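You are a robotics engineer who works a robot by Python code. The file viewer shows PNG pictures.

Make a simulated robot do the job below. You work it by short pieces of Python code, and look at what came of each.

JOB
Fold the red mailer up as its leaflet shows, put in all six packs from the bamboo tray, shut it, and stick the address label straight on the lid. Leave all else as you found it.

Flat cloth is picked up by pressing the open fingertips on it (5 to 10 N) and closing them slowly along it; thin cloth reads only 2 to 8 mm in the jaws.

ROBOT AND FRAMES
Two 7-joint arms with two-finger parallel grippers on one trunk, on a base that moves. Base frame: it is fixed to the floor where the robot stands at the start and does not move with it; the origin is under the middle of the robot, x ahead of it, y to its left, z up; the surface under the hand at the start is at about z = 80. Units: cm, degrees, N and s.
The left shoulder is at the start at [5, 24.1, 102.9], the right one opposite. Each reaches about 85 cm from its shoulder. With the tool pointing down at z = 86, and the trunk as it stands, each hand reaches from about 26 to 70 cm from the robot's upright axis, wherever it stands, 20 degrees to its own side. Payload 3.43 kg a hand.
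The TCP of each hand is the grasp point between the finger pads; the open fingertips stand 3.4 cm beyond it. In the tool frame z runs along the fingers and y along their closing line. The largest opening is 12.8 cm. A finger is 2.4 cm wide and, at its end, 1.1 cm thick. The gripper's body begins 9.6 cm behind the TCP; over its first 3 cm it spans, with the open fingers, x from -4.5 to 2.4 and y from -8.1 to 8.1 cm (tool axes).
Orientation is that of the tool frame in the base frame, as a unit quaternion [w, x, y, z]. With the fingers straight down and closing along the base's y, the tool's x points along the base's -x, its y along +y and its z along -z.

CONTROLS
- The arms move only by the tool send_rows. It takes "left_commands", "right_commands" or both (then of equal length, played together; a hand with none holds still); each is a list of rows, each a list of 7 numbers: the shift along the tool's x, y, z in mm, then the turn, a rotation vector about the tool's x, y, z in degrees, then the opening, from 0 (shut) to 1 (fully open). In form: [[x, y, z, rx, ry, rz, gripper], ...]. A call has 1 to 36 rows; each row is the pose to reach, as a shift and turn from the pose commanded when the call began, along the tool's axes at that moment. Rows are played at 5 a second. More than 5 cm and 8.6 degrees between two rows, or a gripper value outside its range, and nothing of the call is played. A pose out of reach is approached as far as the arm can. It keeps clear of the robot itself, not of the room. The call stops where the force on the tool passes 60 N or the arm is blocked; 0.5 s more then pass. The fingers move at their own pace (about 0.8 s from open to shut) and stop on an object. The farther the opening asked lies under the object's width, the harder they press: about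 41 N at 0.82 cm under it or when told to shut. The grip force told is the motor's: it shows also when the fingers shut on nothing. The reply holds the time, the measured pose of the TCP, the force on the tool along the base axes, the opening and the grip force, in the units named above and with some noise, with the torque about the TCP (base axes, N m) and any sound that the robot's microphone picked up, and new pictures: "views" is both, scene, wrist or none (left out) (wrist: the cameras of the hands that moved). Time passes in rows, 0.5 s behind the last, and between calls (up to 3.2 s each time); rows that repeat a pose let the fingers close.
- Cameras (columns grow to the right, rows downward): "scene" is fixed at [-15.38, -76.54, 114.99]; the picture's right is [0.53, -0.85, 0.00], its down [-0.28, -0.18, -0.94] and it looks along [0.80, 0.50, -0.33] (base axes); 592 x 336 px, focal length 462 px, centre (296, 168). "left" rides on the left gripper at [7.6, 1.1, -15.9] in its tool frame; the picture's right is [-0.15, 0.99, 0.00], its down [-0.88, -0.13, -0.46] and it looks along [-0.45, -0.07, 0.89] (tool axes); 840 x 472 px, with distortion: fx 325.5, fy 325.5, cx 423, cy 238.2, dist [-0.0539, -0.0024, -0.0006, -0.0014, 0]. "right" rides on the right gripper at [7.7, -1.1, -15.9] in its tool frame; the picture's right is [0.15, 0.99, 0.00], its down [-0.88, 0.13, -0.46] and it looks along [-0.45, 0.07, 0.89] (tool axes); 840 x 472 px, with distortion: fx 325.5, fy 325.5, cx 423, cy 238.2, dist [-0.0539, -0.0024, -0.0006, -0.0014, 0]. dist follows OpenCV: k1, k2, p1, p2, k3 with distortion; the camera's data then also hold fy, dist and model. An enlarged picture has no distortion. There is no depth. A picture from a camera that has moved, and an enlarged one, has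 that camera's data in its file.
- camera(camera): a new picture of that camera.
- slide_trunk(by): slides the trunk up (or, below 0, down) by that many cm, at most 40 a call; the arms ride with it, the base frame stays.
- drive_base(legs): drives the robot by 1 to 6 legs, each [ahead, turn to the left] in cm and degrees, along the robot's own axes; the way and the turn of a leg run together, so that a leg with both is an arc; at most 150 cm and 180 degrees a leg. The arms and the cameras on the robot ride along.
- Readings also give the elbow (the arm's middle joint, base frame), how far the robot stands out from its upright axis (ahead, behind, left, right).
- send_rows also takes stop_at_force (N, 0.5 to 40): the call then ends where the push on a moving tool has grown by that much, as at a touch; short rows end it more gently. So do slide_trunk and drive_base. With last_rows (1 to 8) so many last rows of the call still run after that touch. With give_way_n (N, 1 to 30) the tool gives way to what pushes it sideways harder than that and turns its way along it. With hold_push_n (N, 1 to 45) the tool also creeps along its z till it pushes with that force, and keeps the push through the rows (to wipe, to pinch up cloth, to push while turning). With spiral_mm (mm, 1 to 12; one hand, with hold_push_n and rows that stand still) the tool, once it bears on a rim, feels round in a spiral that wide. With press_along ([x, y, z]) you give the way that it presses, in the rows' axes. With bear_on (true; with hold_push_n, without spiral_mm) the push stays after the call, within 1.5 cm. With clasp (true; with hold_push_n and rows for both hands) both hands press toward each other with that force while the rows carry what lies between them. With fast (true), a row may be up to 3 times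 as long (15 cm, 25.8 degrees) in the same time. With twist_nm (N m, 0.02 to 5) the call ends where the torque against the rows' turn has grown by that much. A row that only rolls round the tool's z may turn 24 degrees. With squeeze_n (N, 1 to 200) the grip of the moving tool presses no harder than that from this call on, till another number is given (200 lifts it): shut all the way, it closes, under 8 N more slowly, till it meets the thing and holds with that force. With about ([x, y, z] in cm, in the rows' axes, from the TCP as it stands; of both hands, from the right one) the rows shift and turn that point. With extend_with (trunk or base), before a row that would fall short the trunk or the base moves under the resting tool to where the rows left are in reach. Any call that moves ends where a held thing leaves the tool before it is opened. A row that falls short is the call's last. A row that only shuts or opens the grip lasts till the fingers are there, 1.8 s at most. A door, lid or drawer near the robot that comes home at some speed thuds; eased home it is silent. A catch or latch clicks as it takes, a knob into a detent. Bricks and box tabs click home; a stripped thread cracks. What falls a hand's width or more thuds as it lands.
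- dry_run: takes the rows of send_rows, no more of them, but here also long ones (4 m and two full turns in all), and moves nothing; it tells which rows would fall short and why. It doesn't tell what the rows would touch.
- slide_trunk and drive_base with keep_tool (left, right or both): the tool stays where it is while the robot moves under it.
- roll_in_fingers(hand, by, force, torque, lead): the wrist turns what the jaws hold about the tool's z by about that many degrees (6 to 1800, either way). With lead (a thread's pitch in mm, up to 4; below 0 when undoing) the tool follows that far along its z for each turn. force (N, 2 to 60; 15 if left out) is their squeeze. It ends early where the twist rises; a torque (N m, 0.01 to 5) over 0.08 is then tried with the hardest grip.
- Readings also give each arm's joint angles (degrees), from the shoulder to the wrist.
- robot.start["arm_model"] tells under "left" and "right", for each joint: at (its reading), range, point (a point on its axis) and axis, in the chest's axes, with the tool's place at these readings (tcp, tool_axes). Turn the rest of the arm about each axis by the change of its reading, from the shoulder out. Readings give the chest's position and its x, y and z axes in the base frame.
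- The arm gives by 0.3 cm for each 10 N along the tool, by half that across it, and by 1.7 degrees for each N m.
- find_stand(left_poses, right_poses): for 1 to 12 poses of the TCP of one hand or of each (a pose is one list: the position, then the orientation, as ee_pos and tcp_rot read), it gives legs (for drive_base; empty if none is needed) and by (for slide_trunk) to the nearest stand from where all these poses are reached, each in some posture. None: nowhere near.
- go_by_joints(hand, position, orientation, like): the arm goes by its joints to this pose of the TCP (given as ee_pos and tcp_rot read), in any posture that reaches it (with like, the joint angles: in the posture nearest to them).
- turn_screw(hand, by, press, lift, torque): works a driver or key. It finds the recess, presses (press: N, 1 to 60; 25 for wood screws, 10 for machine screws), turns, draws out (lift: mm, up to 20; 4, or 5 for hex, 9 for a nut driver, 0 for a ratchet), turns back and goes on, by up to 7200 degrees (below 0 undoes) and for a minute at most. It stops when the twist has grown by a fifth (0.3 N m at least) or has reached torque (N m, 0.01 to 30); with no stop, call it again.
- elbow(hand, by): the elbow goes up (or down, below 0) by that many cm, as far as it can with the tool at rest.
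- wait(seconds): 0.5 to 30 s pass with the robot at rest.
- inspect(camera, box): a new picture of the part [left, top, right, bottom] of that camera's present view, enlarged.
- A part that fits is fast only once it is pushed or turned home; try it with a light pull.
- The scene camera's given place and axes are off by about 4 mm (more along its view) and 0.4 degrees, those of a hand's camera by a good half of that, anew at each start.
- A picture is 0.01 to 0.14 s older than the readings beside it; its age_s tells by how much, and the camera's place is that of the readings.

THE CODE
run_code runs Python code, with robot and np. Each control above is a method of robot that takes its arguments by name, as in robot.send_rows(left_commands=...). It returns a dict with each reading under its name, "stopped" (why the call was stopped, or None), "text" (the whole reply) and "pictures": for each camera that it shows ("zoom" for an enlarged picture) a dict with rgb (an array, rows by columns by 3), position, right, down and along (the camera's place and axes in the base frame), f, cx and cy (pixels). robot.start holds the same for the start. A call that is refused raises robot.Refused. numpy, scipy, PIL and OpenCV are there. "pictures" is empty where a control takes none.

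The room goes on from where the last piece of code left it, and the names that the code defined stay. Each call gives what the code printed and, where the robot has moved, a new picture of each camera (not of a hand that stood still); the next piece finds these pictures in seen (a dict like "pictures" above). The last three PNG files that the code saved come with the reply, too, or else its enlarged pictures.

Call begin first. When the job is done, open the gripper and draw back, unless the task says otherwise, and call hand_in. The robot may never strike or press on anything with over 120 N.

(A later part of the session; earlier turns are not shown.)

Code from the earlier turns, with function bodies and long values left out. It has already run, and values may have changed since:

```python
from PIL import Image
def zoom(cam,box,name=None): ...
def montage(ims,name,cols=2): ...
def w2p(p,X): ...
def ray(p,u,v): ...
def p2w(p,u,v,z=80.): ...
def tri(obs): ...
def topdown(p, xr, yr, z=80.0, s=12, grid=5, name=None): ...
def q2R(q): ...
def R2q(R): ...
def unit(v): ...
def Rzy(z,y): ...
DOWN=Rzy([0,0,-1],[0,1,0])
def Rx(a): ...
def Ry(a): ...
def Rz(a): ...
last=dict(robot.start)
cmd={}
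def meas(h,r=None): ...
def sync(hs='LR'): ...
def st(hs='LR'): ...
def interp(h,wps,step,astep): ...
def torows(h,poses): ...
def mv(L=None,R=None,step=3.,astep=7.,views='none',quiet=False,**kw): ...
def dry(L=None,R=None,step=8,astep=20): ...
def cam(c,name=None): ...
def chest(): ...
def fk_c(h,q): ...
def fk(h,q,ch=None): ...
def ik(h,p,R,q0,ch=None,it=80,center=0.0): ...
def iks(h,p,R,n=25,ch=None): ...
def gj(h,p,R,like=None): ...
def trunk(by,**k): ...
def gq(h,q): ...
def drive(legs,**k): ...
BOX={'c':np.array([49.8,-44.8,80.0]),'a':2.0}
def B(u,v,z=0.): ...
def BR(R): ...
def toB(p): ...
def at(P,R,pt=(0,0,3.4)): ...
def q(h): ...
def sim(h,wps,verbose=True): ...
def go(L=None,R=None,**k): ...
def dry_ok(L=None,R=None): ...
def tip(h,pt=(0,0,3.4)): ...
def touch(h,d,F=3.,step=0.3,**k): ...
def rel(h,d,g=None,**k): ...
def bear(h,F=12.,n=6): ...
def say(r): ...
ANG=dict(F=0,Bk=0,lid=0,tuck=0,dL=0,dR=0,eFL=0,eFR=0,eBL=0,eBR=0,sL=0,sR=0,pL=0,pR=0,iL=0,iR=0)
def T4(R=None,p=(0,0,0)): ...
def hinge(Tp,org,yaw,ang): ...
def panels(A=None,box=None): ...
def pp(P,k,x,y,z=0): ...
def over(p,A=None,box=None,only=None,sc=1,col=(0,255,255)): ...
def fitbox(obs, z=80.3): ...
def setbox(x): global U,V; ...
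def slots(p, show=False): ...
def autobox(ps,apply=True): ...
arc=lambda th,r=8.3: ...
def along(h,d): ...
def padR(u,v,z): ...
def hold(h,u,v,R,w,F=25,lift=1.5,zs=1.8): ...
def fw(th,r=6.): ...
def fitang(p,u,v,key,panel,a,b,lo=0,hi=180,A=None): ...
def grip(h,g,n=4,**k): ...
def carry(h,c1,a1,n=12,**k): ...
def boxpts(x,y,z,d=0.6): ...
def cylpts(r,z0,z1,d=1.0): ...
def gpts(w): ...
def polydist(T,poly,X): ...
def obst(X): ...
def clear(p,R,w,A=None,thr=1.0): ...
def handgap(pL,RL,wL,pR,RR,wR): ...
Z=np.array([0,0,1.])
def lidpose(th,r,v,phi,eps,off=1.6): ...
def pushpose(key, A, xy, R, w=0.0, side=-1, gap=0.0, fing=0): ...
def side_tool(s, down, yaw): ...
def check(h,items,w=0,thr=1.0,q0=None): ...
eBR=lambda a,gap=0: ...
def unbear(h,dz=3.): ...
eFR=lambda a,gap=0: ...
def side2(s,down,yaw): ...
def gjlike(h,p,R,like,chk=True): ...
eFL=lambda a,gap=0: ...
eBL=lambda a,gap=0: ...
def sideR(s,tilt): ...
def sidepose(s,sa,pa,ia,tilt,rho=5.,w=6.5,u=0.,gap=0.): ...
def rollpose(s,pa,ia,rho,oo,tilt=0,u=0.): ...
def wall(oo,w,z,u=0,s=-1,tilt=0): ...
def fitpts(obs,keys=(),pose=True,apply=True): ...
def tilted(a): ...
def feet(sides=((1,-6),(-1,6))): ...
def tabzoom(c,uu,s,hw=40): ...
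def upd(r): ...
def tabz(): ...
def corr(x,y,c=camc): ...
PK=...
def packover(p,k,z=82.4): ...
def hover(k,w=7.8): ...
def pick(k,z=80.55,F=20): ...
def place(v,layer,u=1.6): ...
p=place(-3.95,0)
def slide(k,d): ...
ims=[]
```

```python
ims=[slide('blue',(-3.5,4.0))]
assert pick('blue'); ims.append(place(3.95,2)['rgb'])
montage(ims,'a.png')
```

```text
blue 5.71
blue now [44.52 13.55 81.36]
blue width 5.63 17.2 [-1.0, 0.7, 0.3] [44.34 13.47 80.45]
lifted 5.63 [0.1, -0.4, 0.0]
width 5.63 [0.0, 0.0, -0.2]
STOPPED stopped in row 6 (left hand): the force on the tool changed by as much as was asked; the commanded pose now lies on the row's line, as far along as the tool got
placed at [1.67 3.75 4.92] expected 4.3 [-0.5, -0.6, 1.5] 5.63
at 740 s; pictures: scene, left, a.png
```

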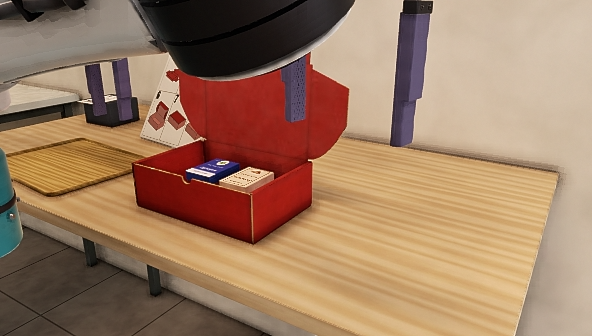

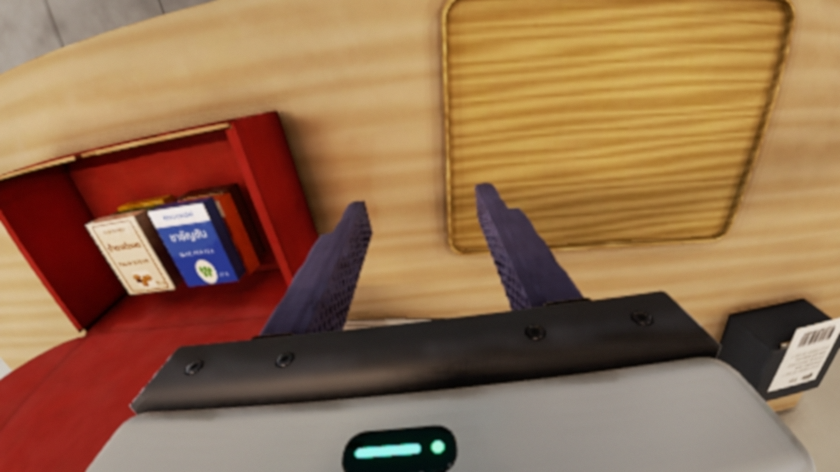

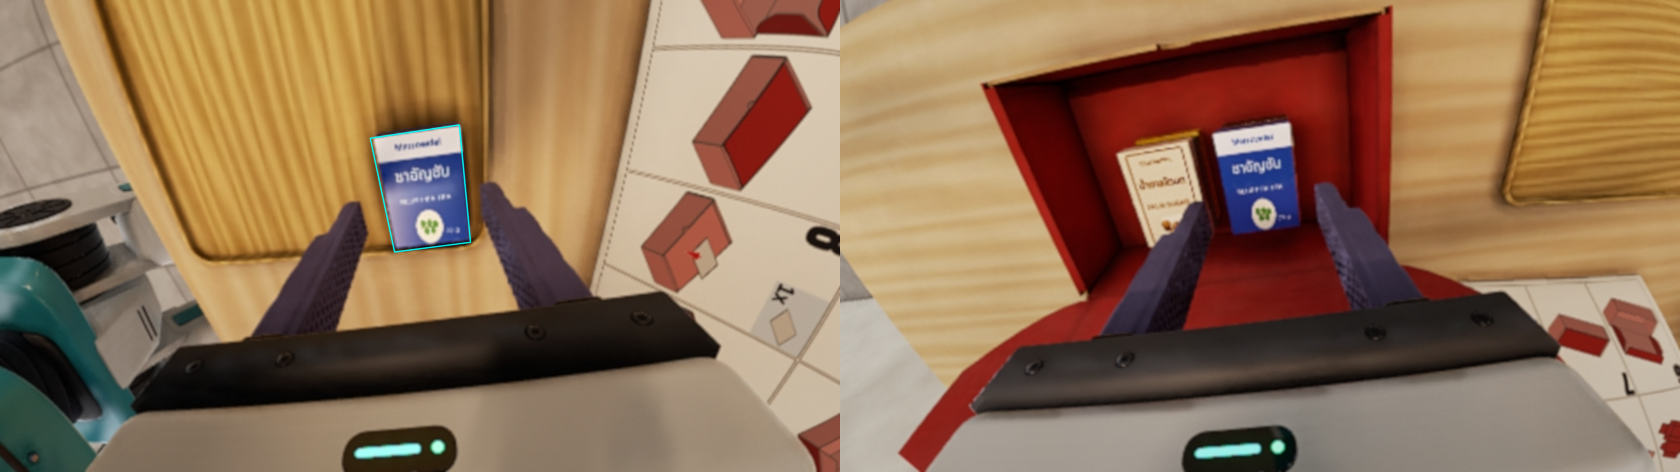

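```python
def relpose(x,y,z,R=DOWN):
    a=last['robot x, y, heading']; Q=Rz(a[2]); return (np.array([a[0],a[1],0])+Q.apply([x,y,z]),Q*R)
def park(z=106):
    go(L=[(np.r_[cmd['L'][0][:2],max(cmd['L'][0][2],z-6)],None),relpose(36,20,z)+(1.0,)],R=[(np.r_[cmd['R'][0][:2],max(cmd['R'][0][2],z-6)],None),relpose(36,-20,z)+(1.0,)])
print(last['chest position'])
go(L=[(cmd['L'][0]+[-4,6,8],None),relpose(36,22,107)+(1.0,)],R=[relpose(36,-30,107)+(1.0,)])
def goto(x,y,back=13):
    a=last['robot x, y, heading']
    drive([[-back,0]]); a=last['robot x, y, heading']
    d=y-a[1]; s=np.sign(d)
    drive([[0,s*90-a[2]],[abs(d),0],[0,-s*90]]); a=last['robot x, y, heading']
    drive([[x-a[0],-a[2]]])
goto(-1,-23); st()
```

```text
[-1.77, -8.64, 112.16]
[-14.27, -6.29, -10.6] [40.6, 28.0, 53.9, 58.0]
[-14.74, -22.95, 0.8] [40.7, 28.0, 53.9, 58.0]
[-0.87, -22.7, 0.0] [40.7, 28.0, 53.9, 58.0]
L p [ 34.68  -1.16 106.79] z [ 0. -0. -1.] y [0. 1. 0.] F [-0.6, 0.2, -0.1] T [0.01, 0.03, -0.03] w 12.8 g 0.0 J [113.1, 52.7, -80.7, 116.3, 115.7, -107.8, 68.9] el [22.63, 24.73, 120.28]
R p [ 34.92 -53.28 106.87] z [ 0.  0. -1.] y [-0.  1.  0.] F [0.2, 1.4, -0.2] T [0.02, -0.03, -0.02] w 12.78 g 0.1 J [128.3, 65.4, -99.0, 114.3, 115.6, -106.9, 51.3] el [15.72, -74.3, 121.01]
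at 754 s; pictures: scene, right, left
```

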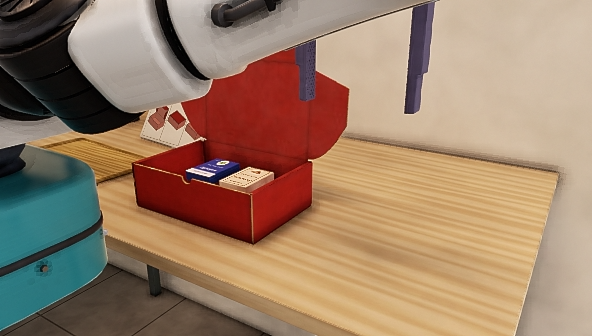

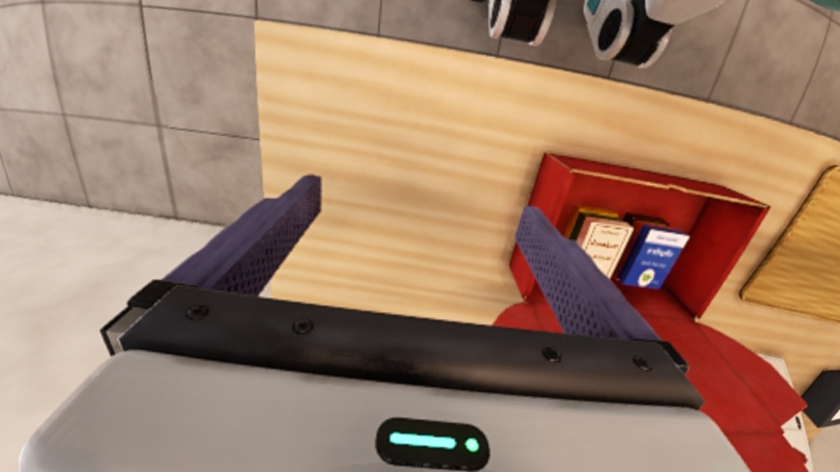

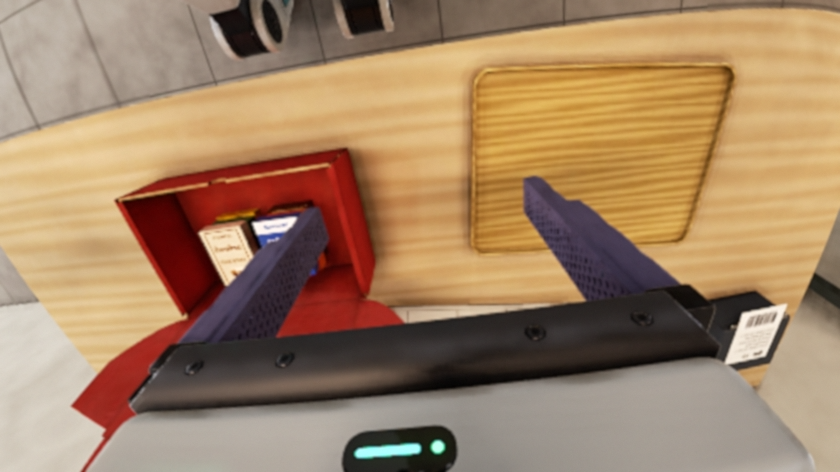

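```python
pl,pr=seen['left'],seen['right']
fitpts([(pl,115.5,200.5,'sR',(8.3,-8.95,-0.15)),(pl,329,164,'sL',(8.3,8.95,-0.15)),(pr,570,169,'sR',(8.3,-8.95,-0.15)),(pr,769,206,'sL',(8.3,8.95,-0.15))],apply=False)
def tuckgrip(s,ins=3.6,down=20,A=None):
    P=panels(A); T=P['tuck'][0]; ex,ey,n=T[:3,0],T[:3,1],T[:3,2]
    d=-s*ey*np.cos(np.radians(down))-ex*np.sin(np.radians(down))
    R=Rzy(d,-s*n)
    return at(pp(P,'tuck',3.9,s*(11.55-ins),-0.15),R),R
def dust(s,a,gap=0):
    n='dL' if s>0 else 'dR'
    return pushpose(n,{n:a},(5.8,-s*11),side2(s,18,np.interp(a,[0,60,141],[0,5,30])),gap=gap)
print(tuckgrip(-1)[1].as_matrix(), side2(-1,20,0).as_matrix())
check('R',[(tuckgrip(-1,-4),{}),(tuckgrip(-1),{})],w=4,thr=2)
check('L',[(dust(1,0,2),dict(dL=0))]+[(dust(1,a),dict(dL=a)) for a in (0,30,60,90,120,141)],thr=2)
print(handgap(*dust(1,141),0,*tuckgrip(-1),0.3))
montage([over(pl),over(pr)],'a.png')
```

```text
fit [ 42.97 -24.28   0.03] res [0.33 0.39 0.35 0.18]
[[-0.05 -1.   -0.02]
 [-0.34  0.    0.94]
 [-0.94  0.05 -0.34]] [[ 0.   -1.    0.  ]
 [-0.34  0.    0.94]
 [-0.94  0.   -0.34]]
{} [ 10.03 -15.55  29.36] [ 68.  41. -32.  67. 123. -95. -57.] 0.0 20 [ 26.87 -66.83 104.74] | 
{} [10.03 -7.95 29.36] [ 66.  34. -30.  75. 117. -88. -50.] 0.0 27 [ 28.59 -63.79 102.95] | f+/tuck:1.8 f-/tuck:1.8
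{'dL': 0} [12.72 18.05 19.41] [ 58.  37. -29.  59. 118. -94. -73.] 0.0 21 [ 26.59  18.93 100.3 ] | f-/dL:1.9
{'dL': 0} [10.73 18.05 19.51] [ 54.  39. -26.  67. 119. -92. -70.] 0.0 23 [24.97 19.99 99.05] | f+/dL:1.0 f-/dL:0.0
{'dL': 30} [ 7.68 17.97 19.67] [ 45.  43. -19.  80. 119. -88. -64.] 0.0 27 [21.67 21.75 97.01] | f+/dL:0.9 f-/dL:0.0
{'dL': 60} [ 4.94 16.16 19.82] [ 36.  44. -14.  93. 116. -83. -57.] 0.0 32 [19.03 22.36 95.13] | f+/dL:0.5 f-/dL:0.0
{'dL': 90} [ 3.58 13.08 19.89] [ 27.  44.  -9. 109. 107. -71. -45.] 0.0 35 [15.89 22.46 92.92] | f+/dL:0.2 f-/dL:0.0
{'dL': 120} [ 4.02  9.92 19.86] [ 24.  45. -12. 120.  94. -59. -30.] 0.0 24 [14.89 22.7  92.61] | f+/dL:0.0 f-/dL:0.0
{'dL': 141} [ 5.03  8.3  19.81] [ 26.  46. -19. 125.  82. -52. -17.] 0.0 19 [15.21 23.17 93.32] | f+/dL:0.0 f-/dL:0.3
18.0
at 754 s; pictures: a.png
```

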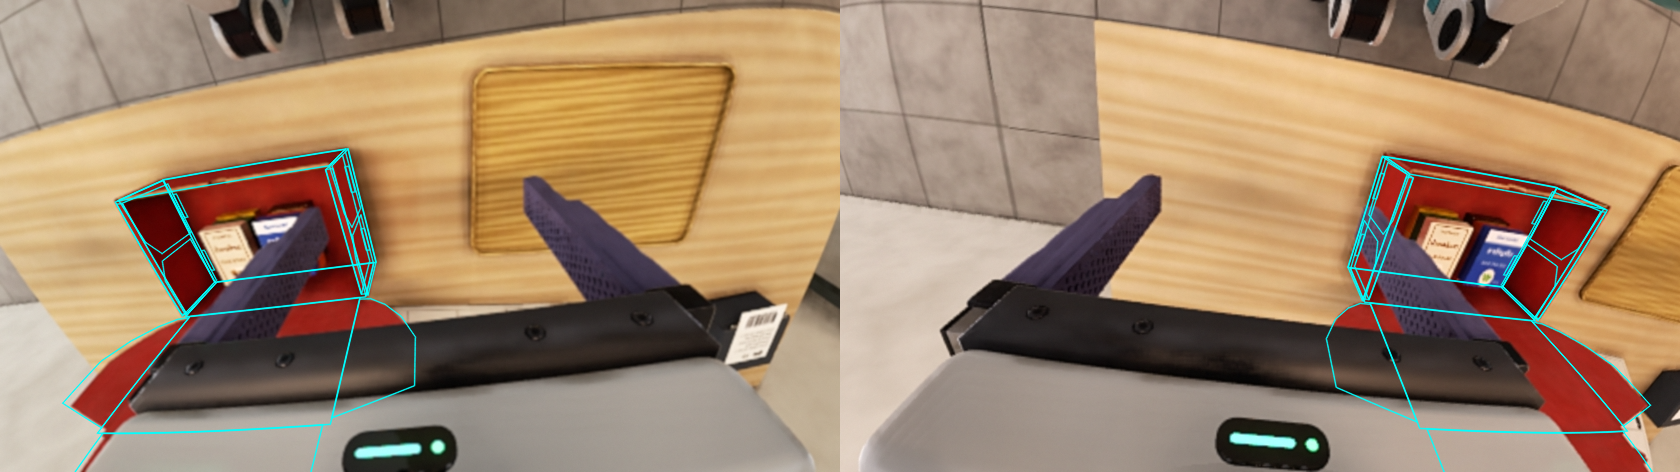

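```python
p,R=tuckgrip(-1,-6)
go(R=[([40,-54,108],Rx(25)*Rz(45)*DOWN,0.5),(p+[-4,-3,0],R,0.5),(p,R,0.5)])
R0=dust(1,0)[1]
go(L=[([40,6,104],Rx(-25)*Rz(-45)*DOWN,0),(at(B(6,26,20),R0),R0,0)])
pl,pr=cam('left'),cam('right'); montage([over(pl),over(pr)],'a.png'); st()
```

```text
L p [ 49.02   5.05 100.95] z [ 0.   -0.95 -0.31] y [1. 0. 0.] F [-0.3, -1.2, 0.0] T [0.0, 0.02, 0.01] w 2.29 g 0.0 J [69.8, 63.6, -66.0, 70.4, 151.7, -86.0, -86.2] el [18.82, 27.88, 107.31]
R p [ 53.   -44.99 110.47] z [-0.02  0.94 -0.35] y [-1.    0.    0.05] F [-0.3, 0.2, 0.0] T [0.0, 0.03, 0.02] w 6.42 g 0.1 J [88.7, 52.8, -73.5, 64.4, 150.6, -85.9, -70.7] el [24.2, -70.73, 111.9]
at 763 s; pictures: scene, right, left, a.png
```

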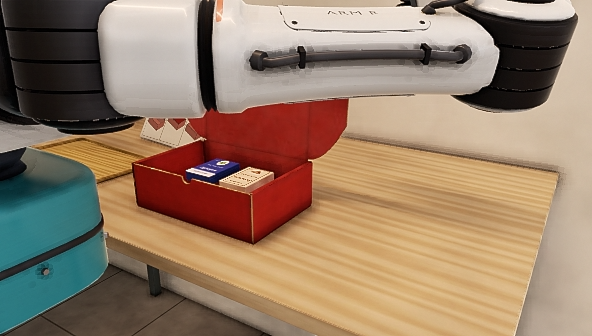

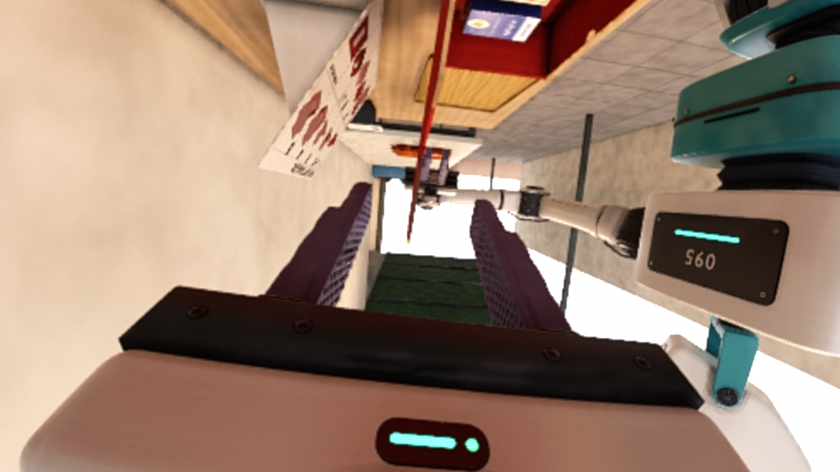

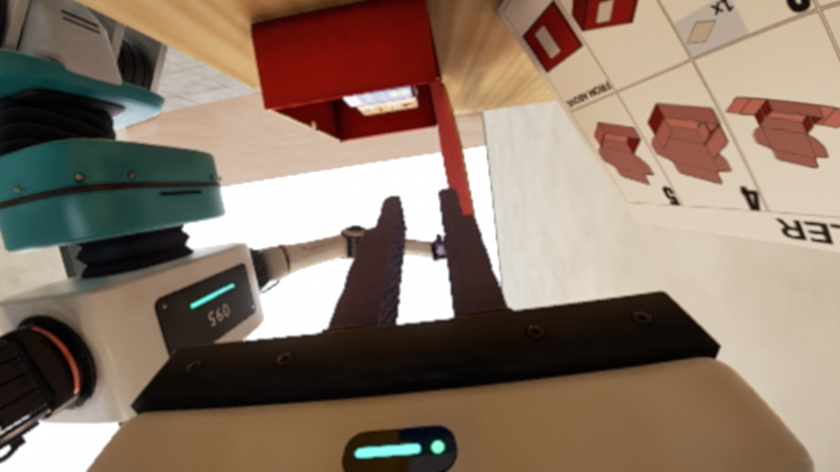

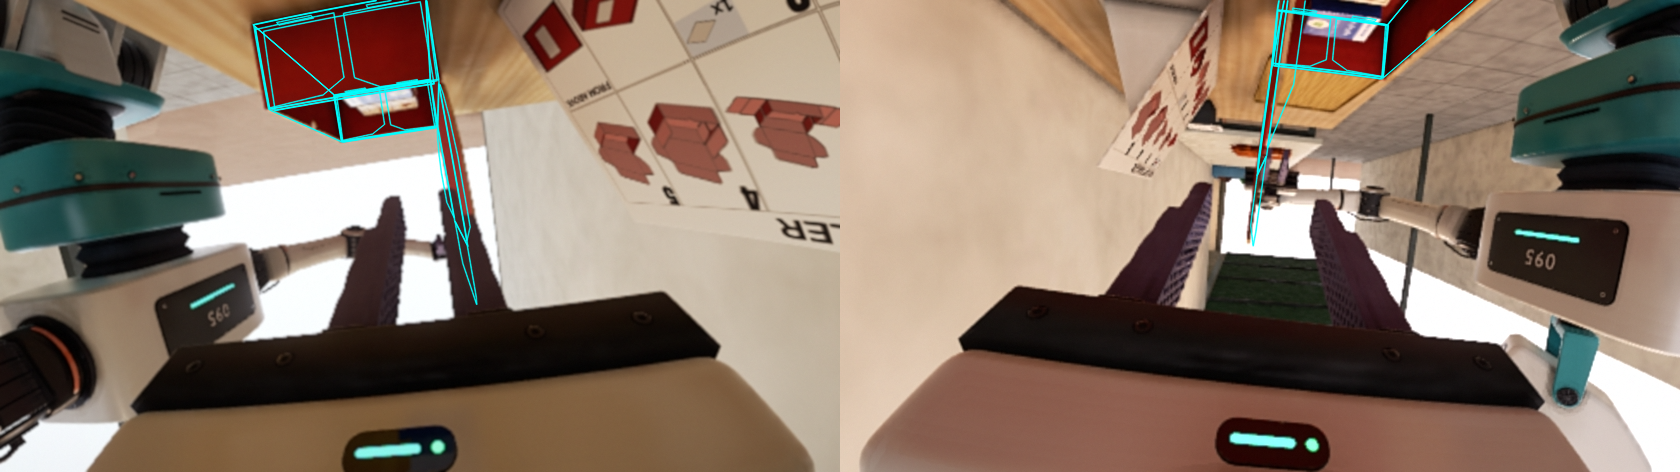

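```python
ANG.update(lid=-3,dR=2)
grip('L',0,n=3,squeeze_n=45)
p,R=tuckgrip(-1,4.2); go(R=[(p,R,0.5)],step=1.5)
grip('R',0,n=6,squeeze_n=45); st('R')
go(L=[(at(B(12.5,23,19.5),R0),R0,0),dust(1,0,1.5)],step=2)
go(L=[dust(1,a) for a in (0,15,30,45,60,75,90)],step=1.2); st(); a=cam('left')
go(L=[dust(1,a) for a in (105,120,132,141)]+[(None,)]*3,step=1.0); st(); b=cam('left')
go(L=[dust(1,120),dust(1,95),dust(1,80,2)],step=1.2)
pl,pr=cam('left'),cam('right')
montage([over(a,dict(dL=90)),over(b,dict(dL=141)),over(pl,dict(dL=90)),over(pr,dict(dL=90))],'a.png')
```

```text
R p [ 53.55 -34.77 110.71] z [-0.02  0.94 -0.35] y [-1.    0.    0.07] F [-0.4, 0.0, -0.6] T [0.03, 0.04, -0.11] w 0.23 g 40.5 J [83.2, 44.6, -64.8, 73.0, 141.4, -75.0, -59.8] el [27.31, -67.63, 109.95]
L p [ 45.99  -7.91 101.  ] z [ 0.24 -0.92 -0.31] y [0.97 0.25 0.  ] F [2.0, 1.5, 0.3] T [0.02, -0.01, 0.06] w 0.0 g 0.0 J [58.5, 70.4, -59.7, 109.4, 140.0, -44.5, -64.8] el [14.86, 29.39, 106.95]
R p [ 53.33 -34.86 110.66] z [-0.05  0.94 -0.35] y [-1.   -0.02  0.07] F [-0.8, -0.7, -0.2] T [0.02, 0.1, 0.65] w 0.19 g 41.2 J [82.9, 43.9, -64.8, 71.7, 141.7, -76.5, -61.0] el [27.5, -67.4, 110.01]
L p [ 46.66 -13.   101.11] z [ 0.48 -0.82 -0.31] y [0.86 0.51 0.  ] F [-0.1, 3.4, -1.5] T [0.02, 0.03, 0.11] w 0.0 g 1.4 J [71.0, 69.7, -76.3, 124.8, 97.7, -19.4, -16.4] el [16.4, 29.54, 108.45]
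R p [ 53.55 -34.99 110.56] z [-0.03  0.94 -0.35] y [-1.   -0.    0.07] F [-1.5, -3.9, -0.4] T [0.0, 0.09, 0.27] w 0.2 g 40.9 J [82.8, 44.5, -64.8, 72.4, 141.5, -75.6, -60.6] el [27.42, -67.35, 110.26]
at 778 s; pictures: scene, right, left, a.png
```

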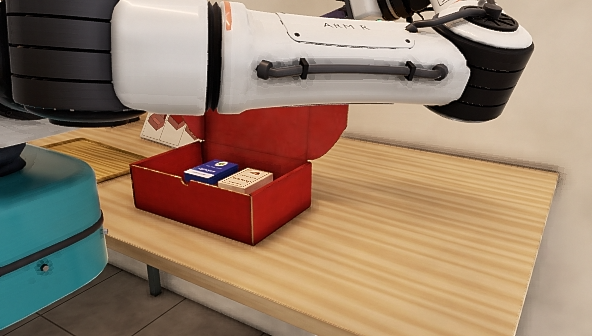

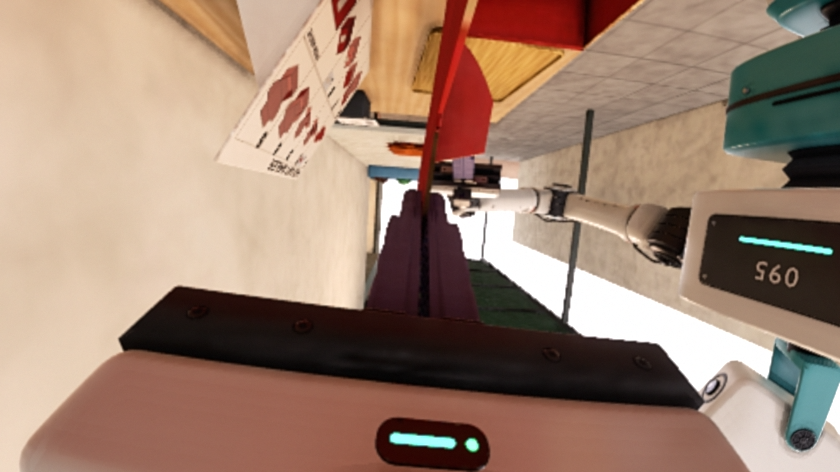

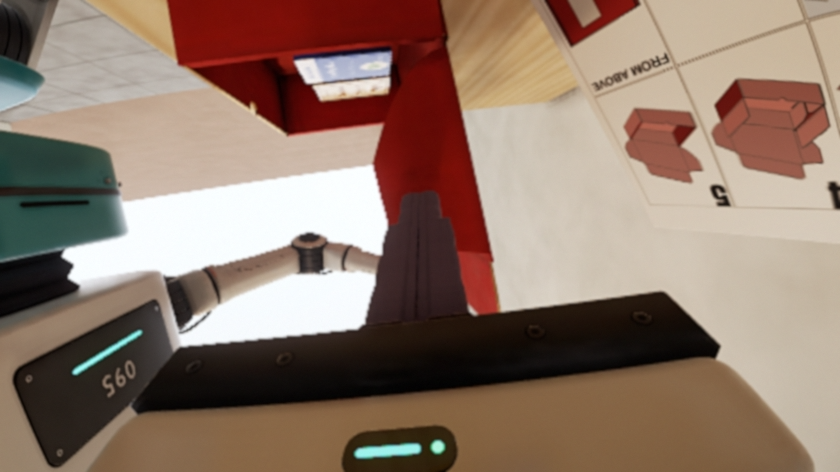

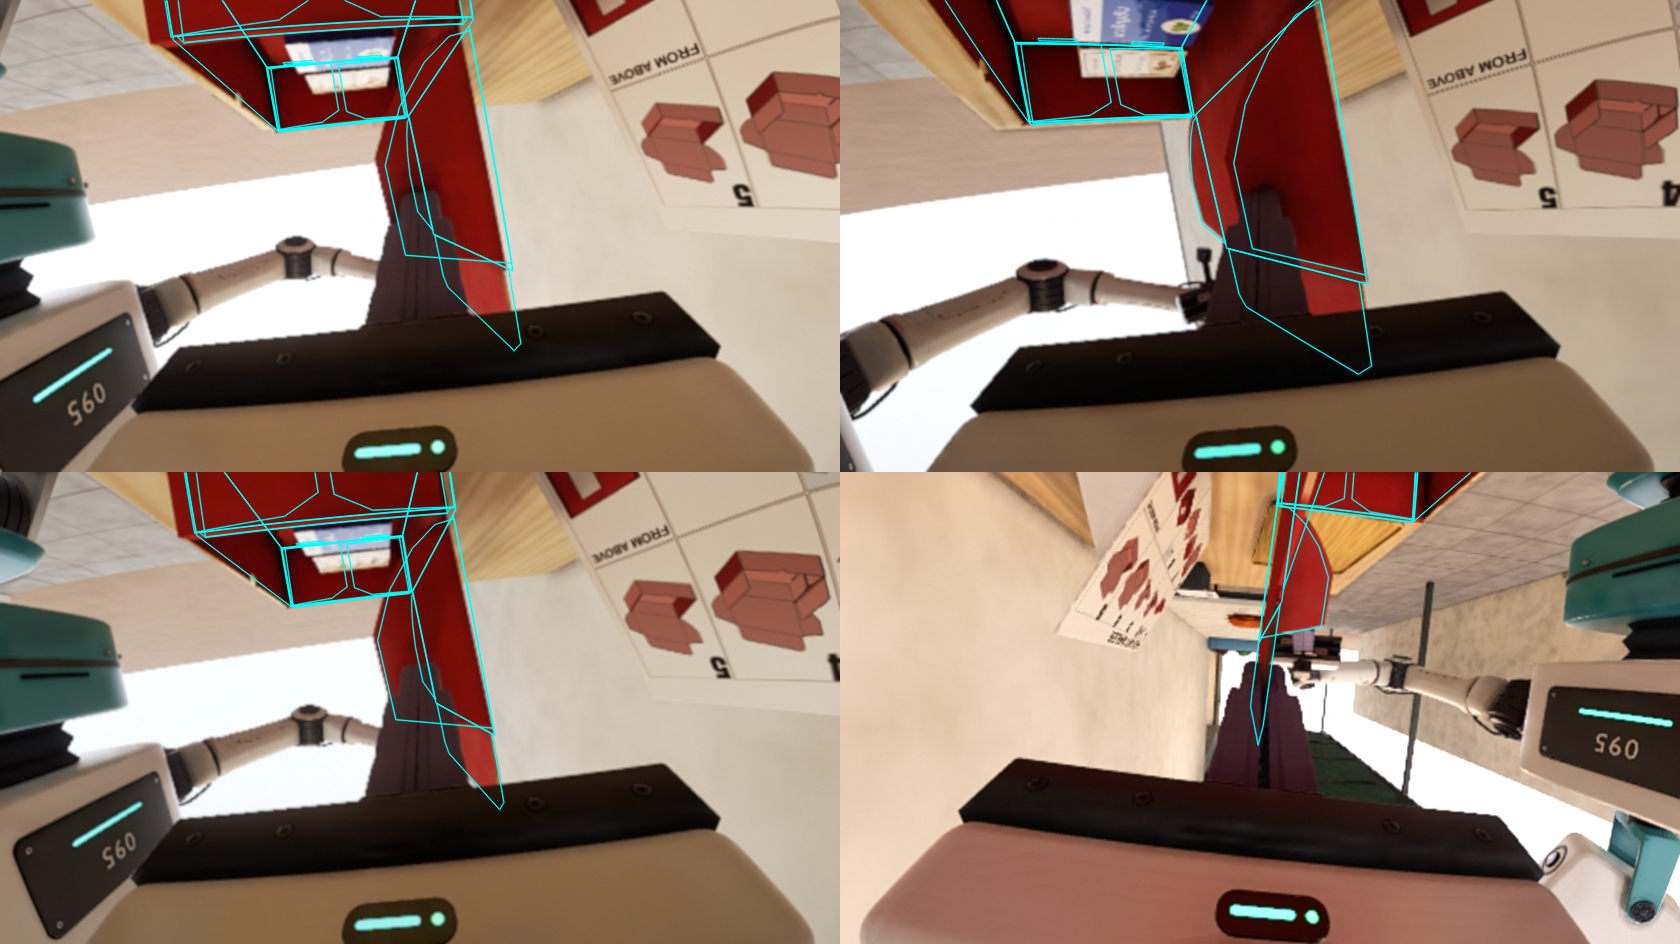

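```python
import inspect as _i
print(ANG, BOX)
st()
```

```text
{'F': 90, 'Bk': 89, 'lid': -3, 'tuck': 0, 'dL': 0, 'dR': 2, 'eFL': 89, 'eFR': 91, 'eBL': 90, 'eBR': 88, 'sL': 90, 'sR': 90, 'pL': 90, 'pR': 90, 'iL': 90, 'iR': 90} {'c': array([ 43.  , -24.25,  80.  ]), 'a': 0.0}
L p [ 46.6   -4.97 101.17] z [ 0.19 -0.93 -0.31] y [0.98 0.2  0.  ] F [-0.4, -0.4, 0.7] T [0.01, -0.01, -0.02] w 0.0 g 0.1 J [59.4, 70.3, -59.3, 102.2, 144.7, -53.5, -71.0] el [15.13, 29.64, 107.15]
R p [ 53.46 -34.85 110.54] z [-0.03  0.94 -0.35] y [-1.   -0.    0.07] F [-0.3, -0.5, -0.2] T [-0.01, 0.03, 0.18] w 0.2 g 41.3 J [82.8, 44.4, -64.8, 72.6, 141.5, -75.5, -60.5] el [27.42, -67.35, 110.26]
at 778 s; pictures: none, as the robot has not moved
```

```python
ANG['dL']=90
pS=cam('scene'); pL=cam('left'); pR=cam('right')
Image.fromarray(over(pS,sc=2)).save('s.png')
Image.fromarray(over(pL,sc=1.5)).save('l.png')
Image.fromarray(over(pR,sc=1.5)).save('r.png')
```

```text
at 778 s; pictures: s.png, l.png, r.png
```

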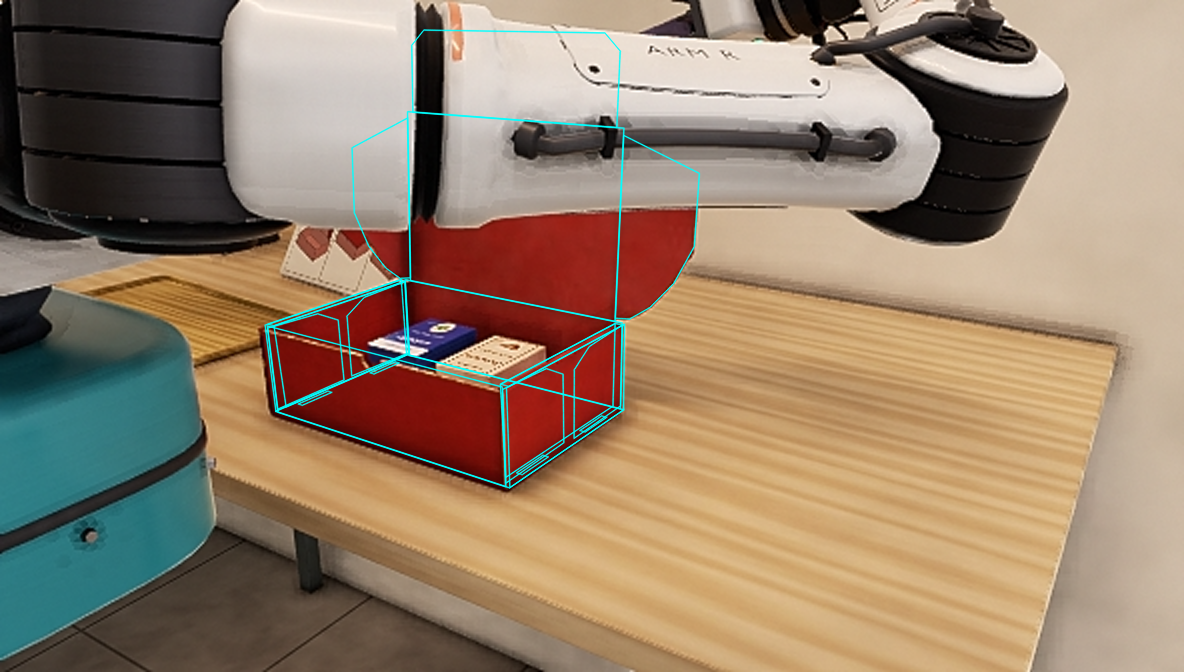

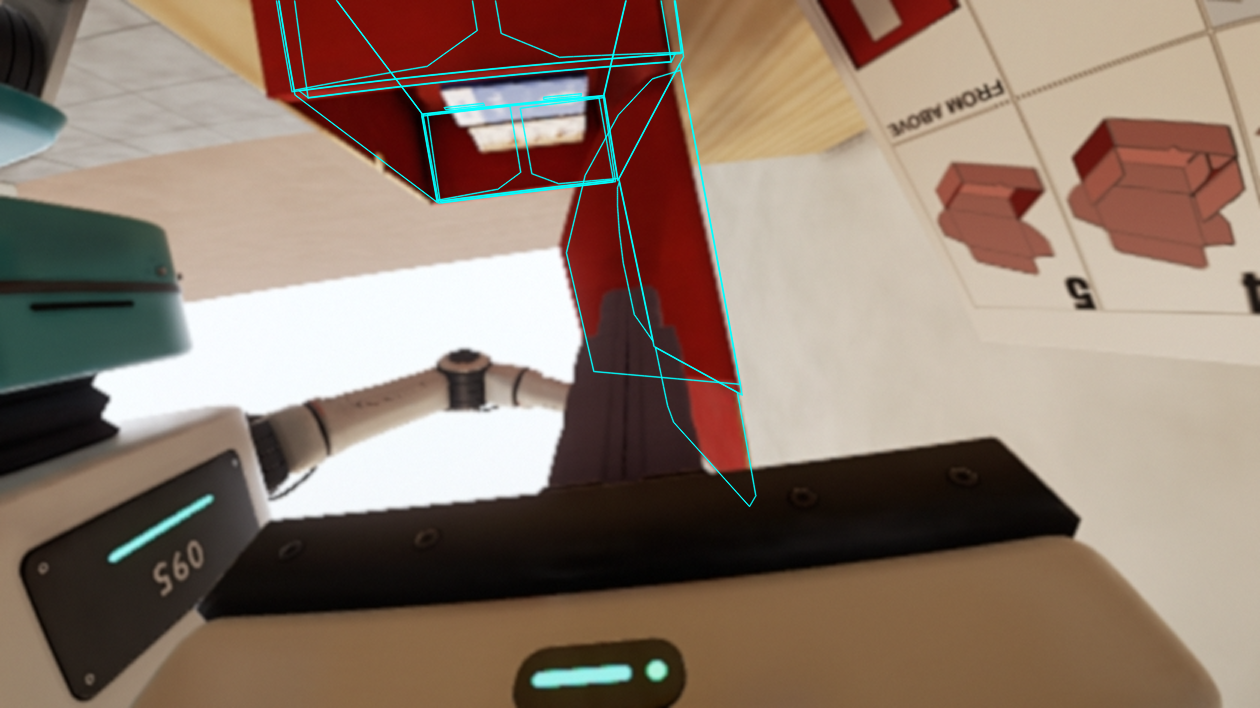

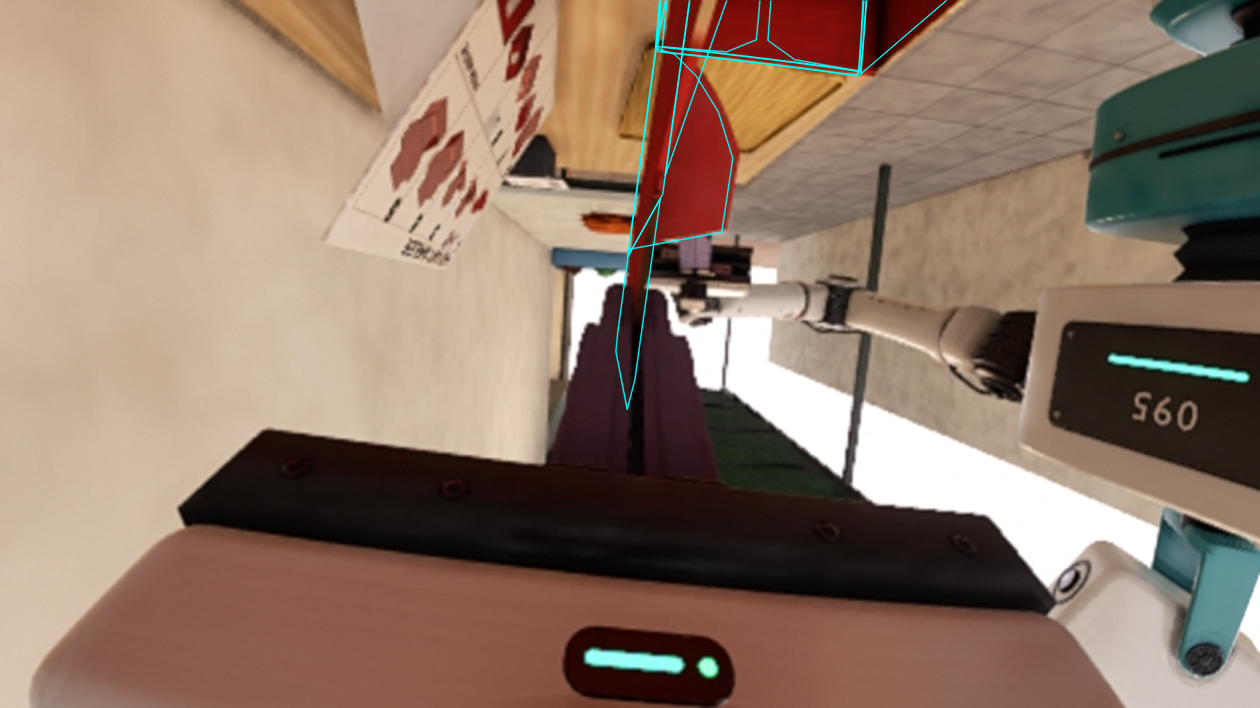

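```python
p,R,g=cmd['L']
print(toB(tip('L')))
Rv=DOWN*Ry(0)
tgt=np.array([35.,-13.0,104.])
print(DOWN.apply([7.6,1.1,-15.9]))
r=sim('L',[(p+[-3,5,3],R,0),(tgt+[0,3,0],DOWN,0),(tgt,DOWN,0)]) 
print(r)
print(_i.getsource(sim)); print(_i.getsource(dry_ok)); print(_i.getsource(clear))
```

```text
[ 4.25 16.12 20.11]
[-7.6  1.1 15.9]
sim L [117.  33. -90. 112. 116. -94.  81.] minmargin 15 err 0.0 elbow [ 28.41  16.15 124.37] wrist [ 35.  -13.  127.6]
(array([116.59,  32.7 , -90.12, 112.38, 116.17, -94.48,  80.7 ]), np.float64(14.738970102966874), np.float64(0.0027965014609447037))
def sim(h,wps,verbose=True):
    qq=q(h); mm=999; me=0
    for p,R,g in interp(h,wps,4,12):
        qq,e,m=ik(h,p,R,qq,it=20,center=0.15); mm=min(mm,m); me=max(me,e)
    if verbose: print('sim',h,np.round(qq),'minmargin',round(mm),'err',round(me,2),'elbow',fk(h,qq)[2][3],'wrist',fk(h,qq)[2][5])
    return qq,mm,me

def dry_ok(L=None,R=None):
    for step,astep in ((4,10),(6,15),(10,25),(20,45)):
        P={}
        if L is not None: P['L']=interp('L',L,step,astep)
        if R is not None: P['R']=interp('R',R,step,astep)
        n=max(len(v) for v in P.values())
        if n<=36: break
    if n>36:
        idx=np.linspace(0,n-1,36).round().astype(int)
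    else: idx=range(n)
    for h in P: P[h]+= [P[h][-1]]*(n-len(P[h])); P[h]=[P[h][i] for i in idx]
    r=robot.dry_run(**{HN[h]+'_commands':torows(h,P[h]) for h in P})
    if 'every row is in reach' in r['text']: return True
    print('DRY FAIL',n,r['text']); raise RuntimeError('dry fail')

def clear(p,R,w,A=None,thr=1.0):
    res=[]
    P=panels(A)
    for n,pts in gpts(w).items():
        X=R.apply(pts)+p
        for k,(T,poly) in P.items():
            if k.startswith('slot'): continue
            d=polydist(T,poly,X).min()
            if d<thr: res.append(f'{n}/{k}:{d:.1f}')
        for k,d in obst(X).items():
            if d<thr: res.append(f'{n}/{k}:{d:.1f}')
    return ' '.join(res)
at 778 s; pictures: none, as the robot has not moved
```

```python
go(L=[(p+[-3,5,3],R,0),(tgt+[0,3,0],DOWN,0),(tgt,DOWN,0)])
pL=cam('left'); Image.fromarray(over(pL,sc=1.5)).save('l.png')
z=zoom('left',[280,60,640,330]); Image.fromarray(z['rgb']).save('z.png'); print(z['rgb'].shape)
```

```text
(475, 840, 3)
at 782 s; pictures: scene, left, l.png, z.png
```

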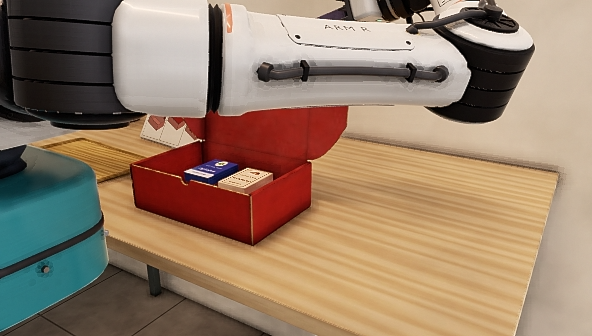

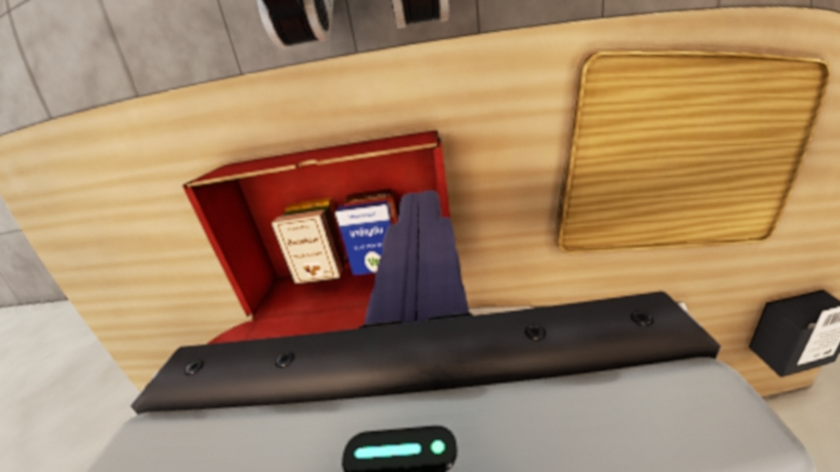

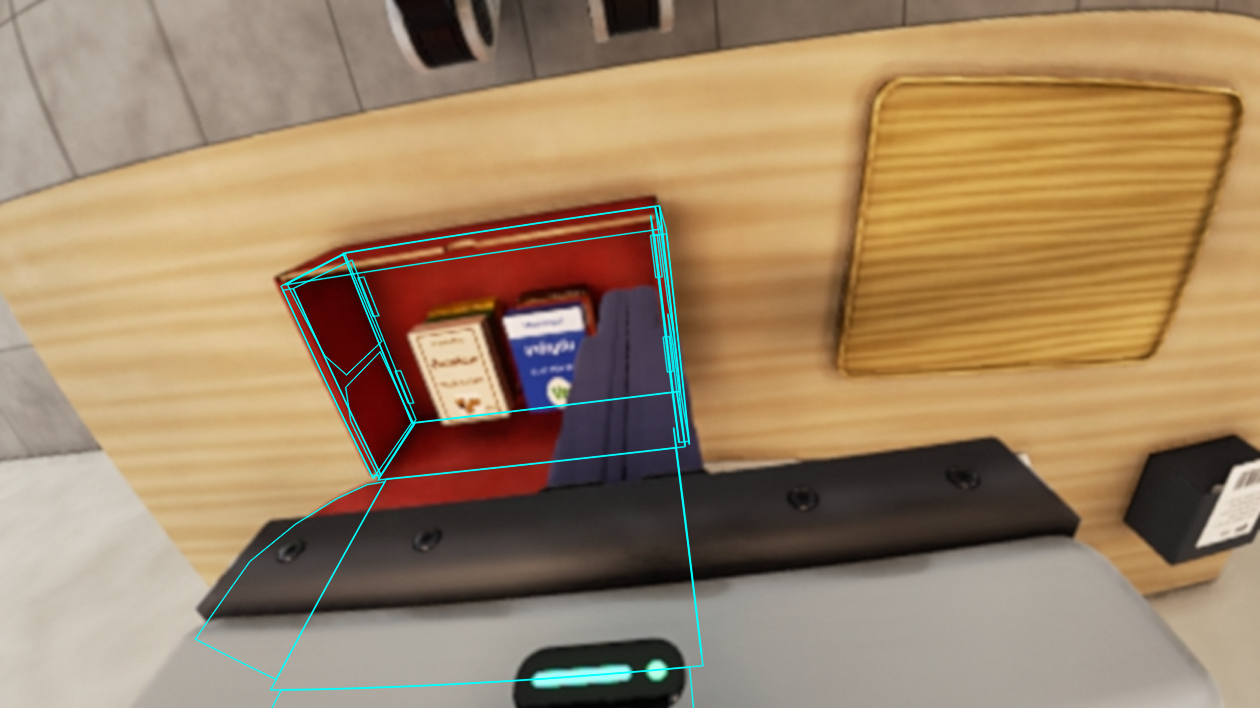

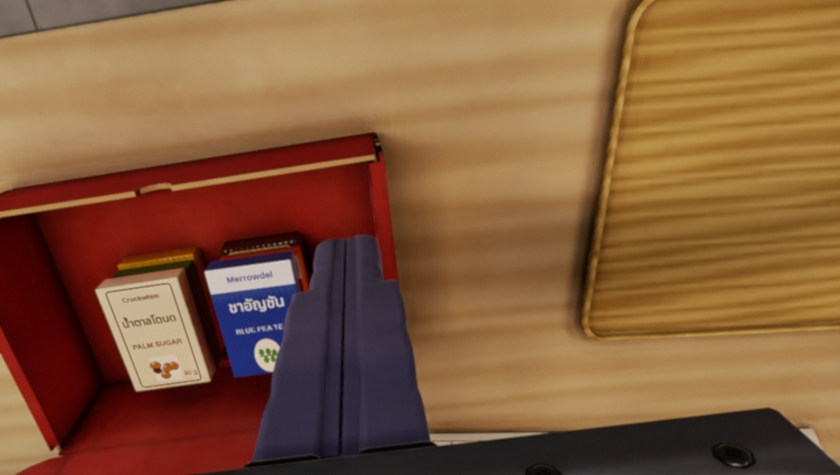

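```python
go(L=[(tgt+[1.5,0,7],DOWN,0.8)])
pL=cam('left'); Image.fromarray(over(pL,sc=1.5)).save('l.png')
z=zoom('left',[380,120,520,330]); Image.fromarray(z['rgb']).save('z.png'); print(z['rgb'].shape)
z2=zoom('left',[180,100,480,330]); Image.fromarray(z2['rgb']).save('z2.png'); print(z2['rgb'].shape)
```

```text
(475, 840, 3)
(475, 840, 3)
at 783 s; pictures: scene, left, l.png, z.png, z2.png
```

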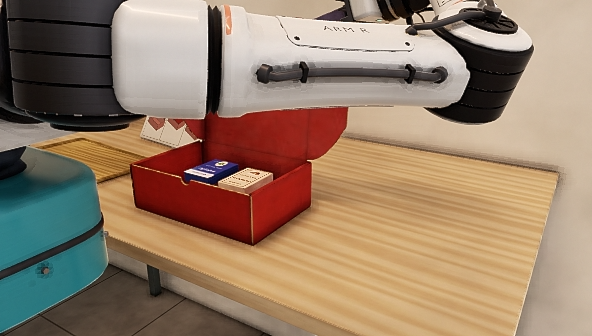

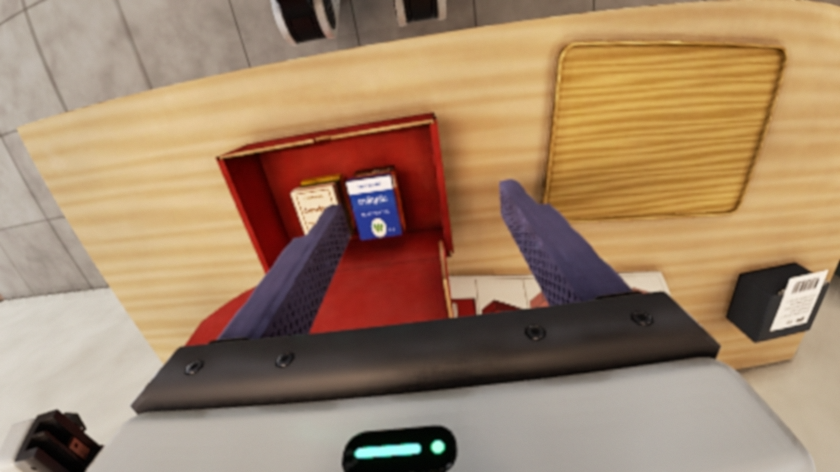

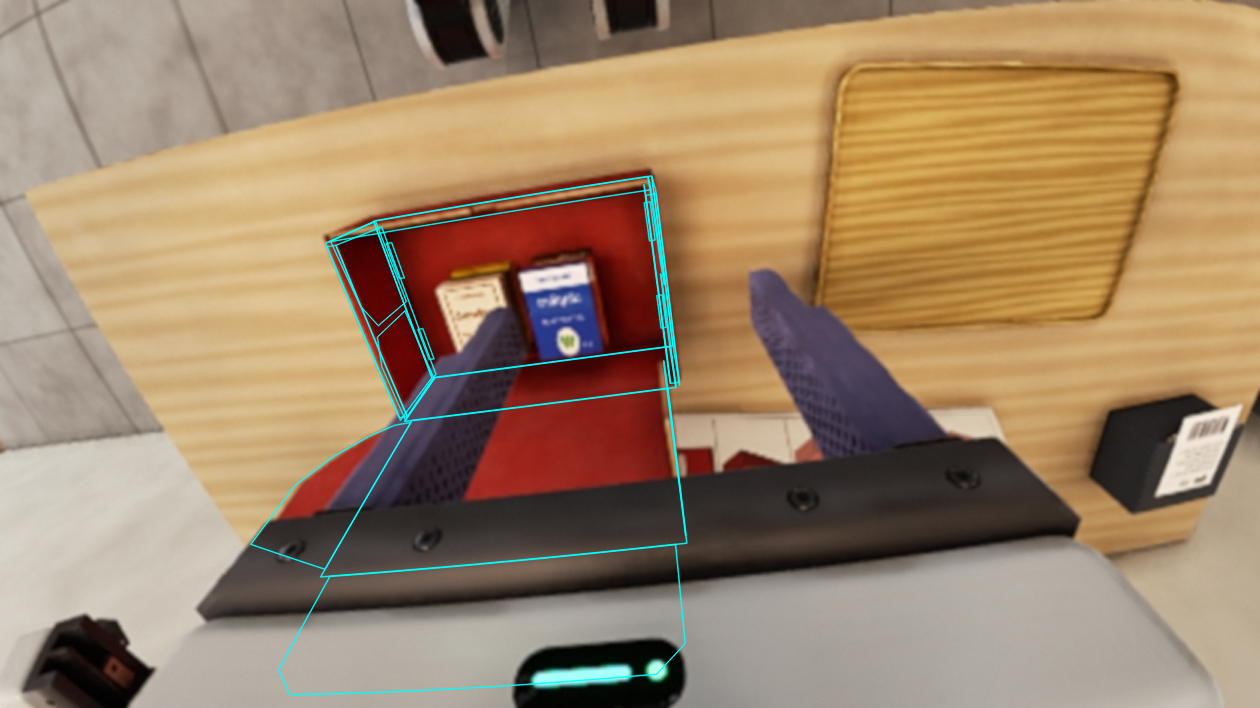

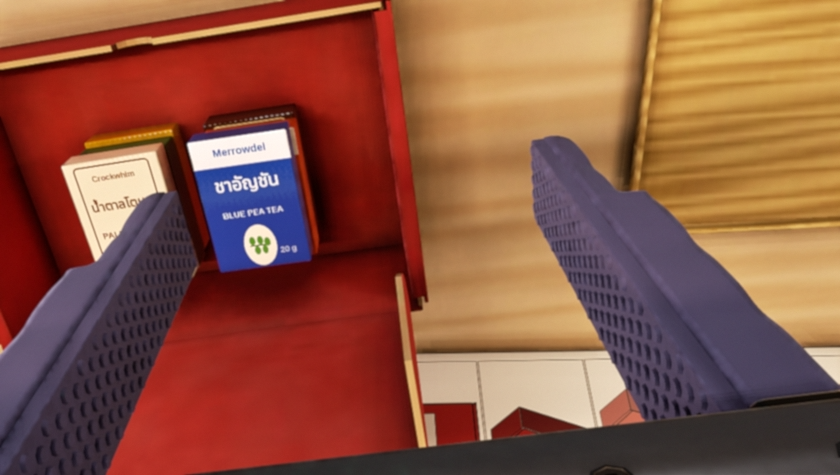

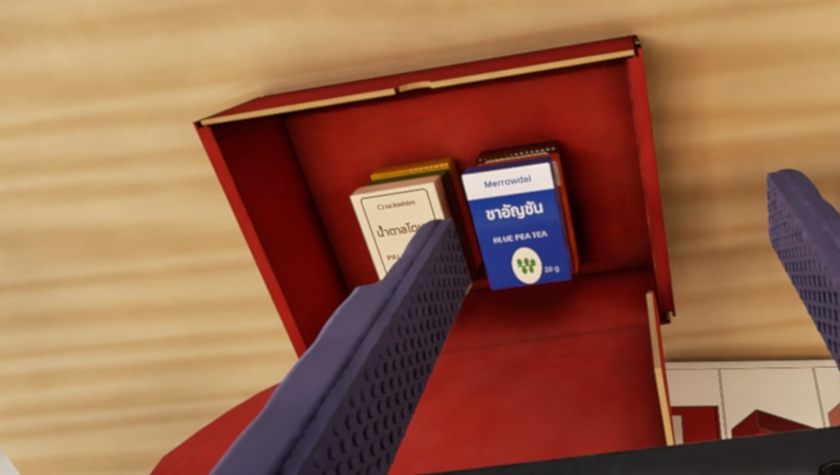

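```python
obs=[(z2,627,53,'F',(8.3,-13,-0.15)),(z2,203,123,'F',(8.3,13,-0.15)),(z2,674,318,'sL',(8.3,-8.6,-0.15))]
fitpts(obs)
print(fitang(z2,660,368,'dL','dL',(7.4,-7.8,-0.15),(7.4,-13.8,-0.15),60,120))
print(fitang(z2,670,442,'dL','dL',(7.4,-7.8,-0.15),(7.4,-13.8,-0.15),60,120))
z3=zoom('left',[415,225,485,325]); 
montage([z3['rgb'],over(z3)],'z.png',1)
Image.fromarray(over(z2,sc=1.5)).save('z2.png')
```

```text
fit [ 42.72 -24.33   0.39] res [0.28 0.37 0.06]
[(np.float64(91.0), np.float64(0.02))]
[(np.float64(91.0), np.float64(0.03))]
at 783 s; pictures: z.png, z2.png
```

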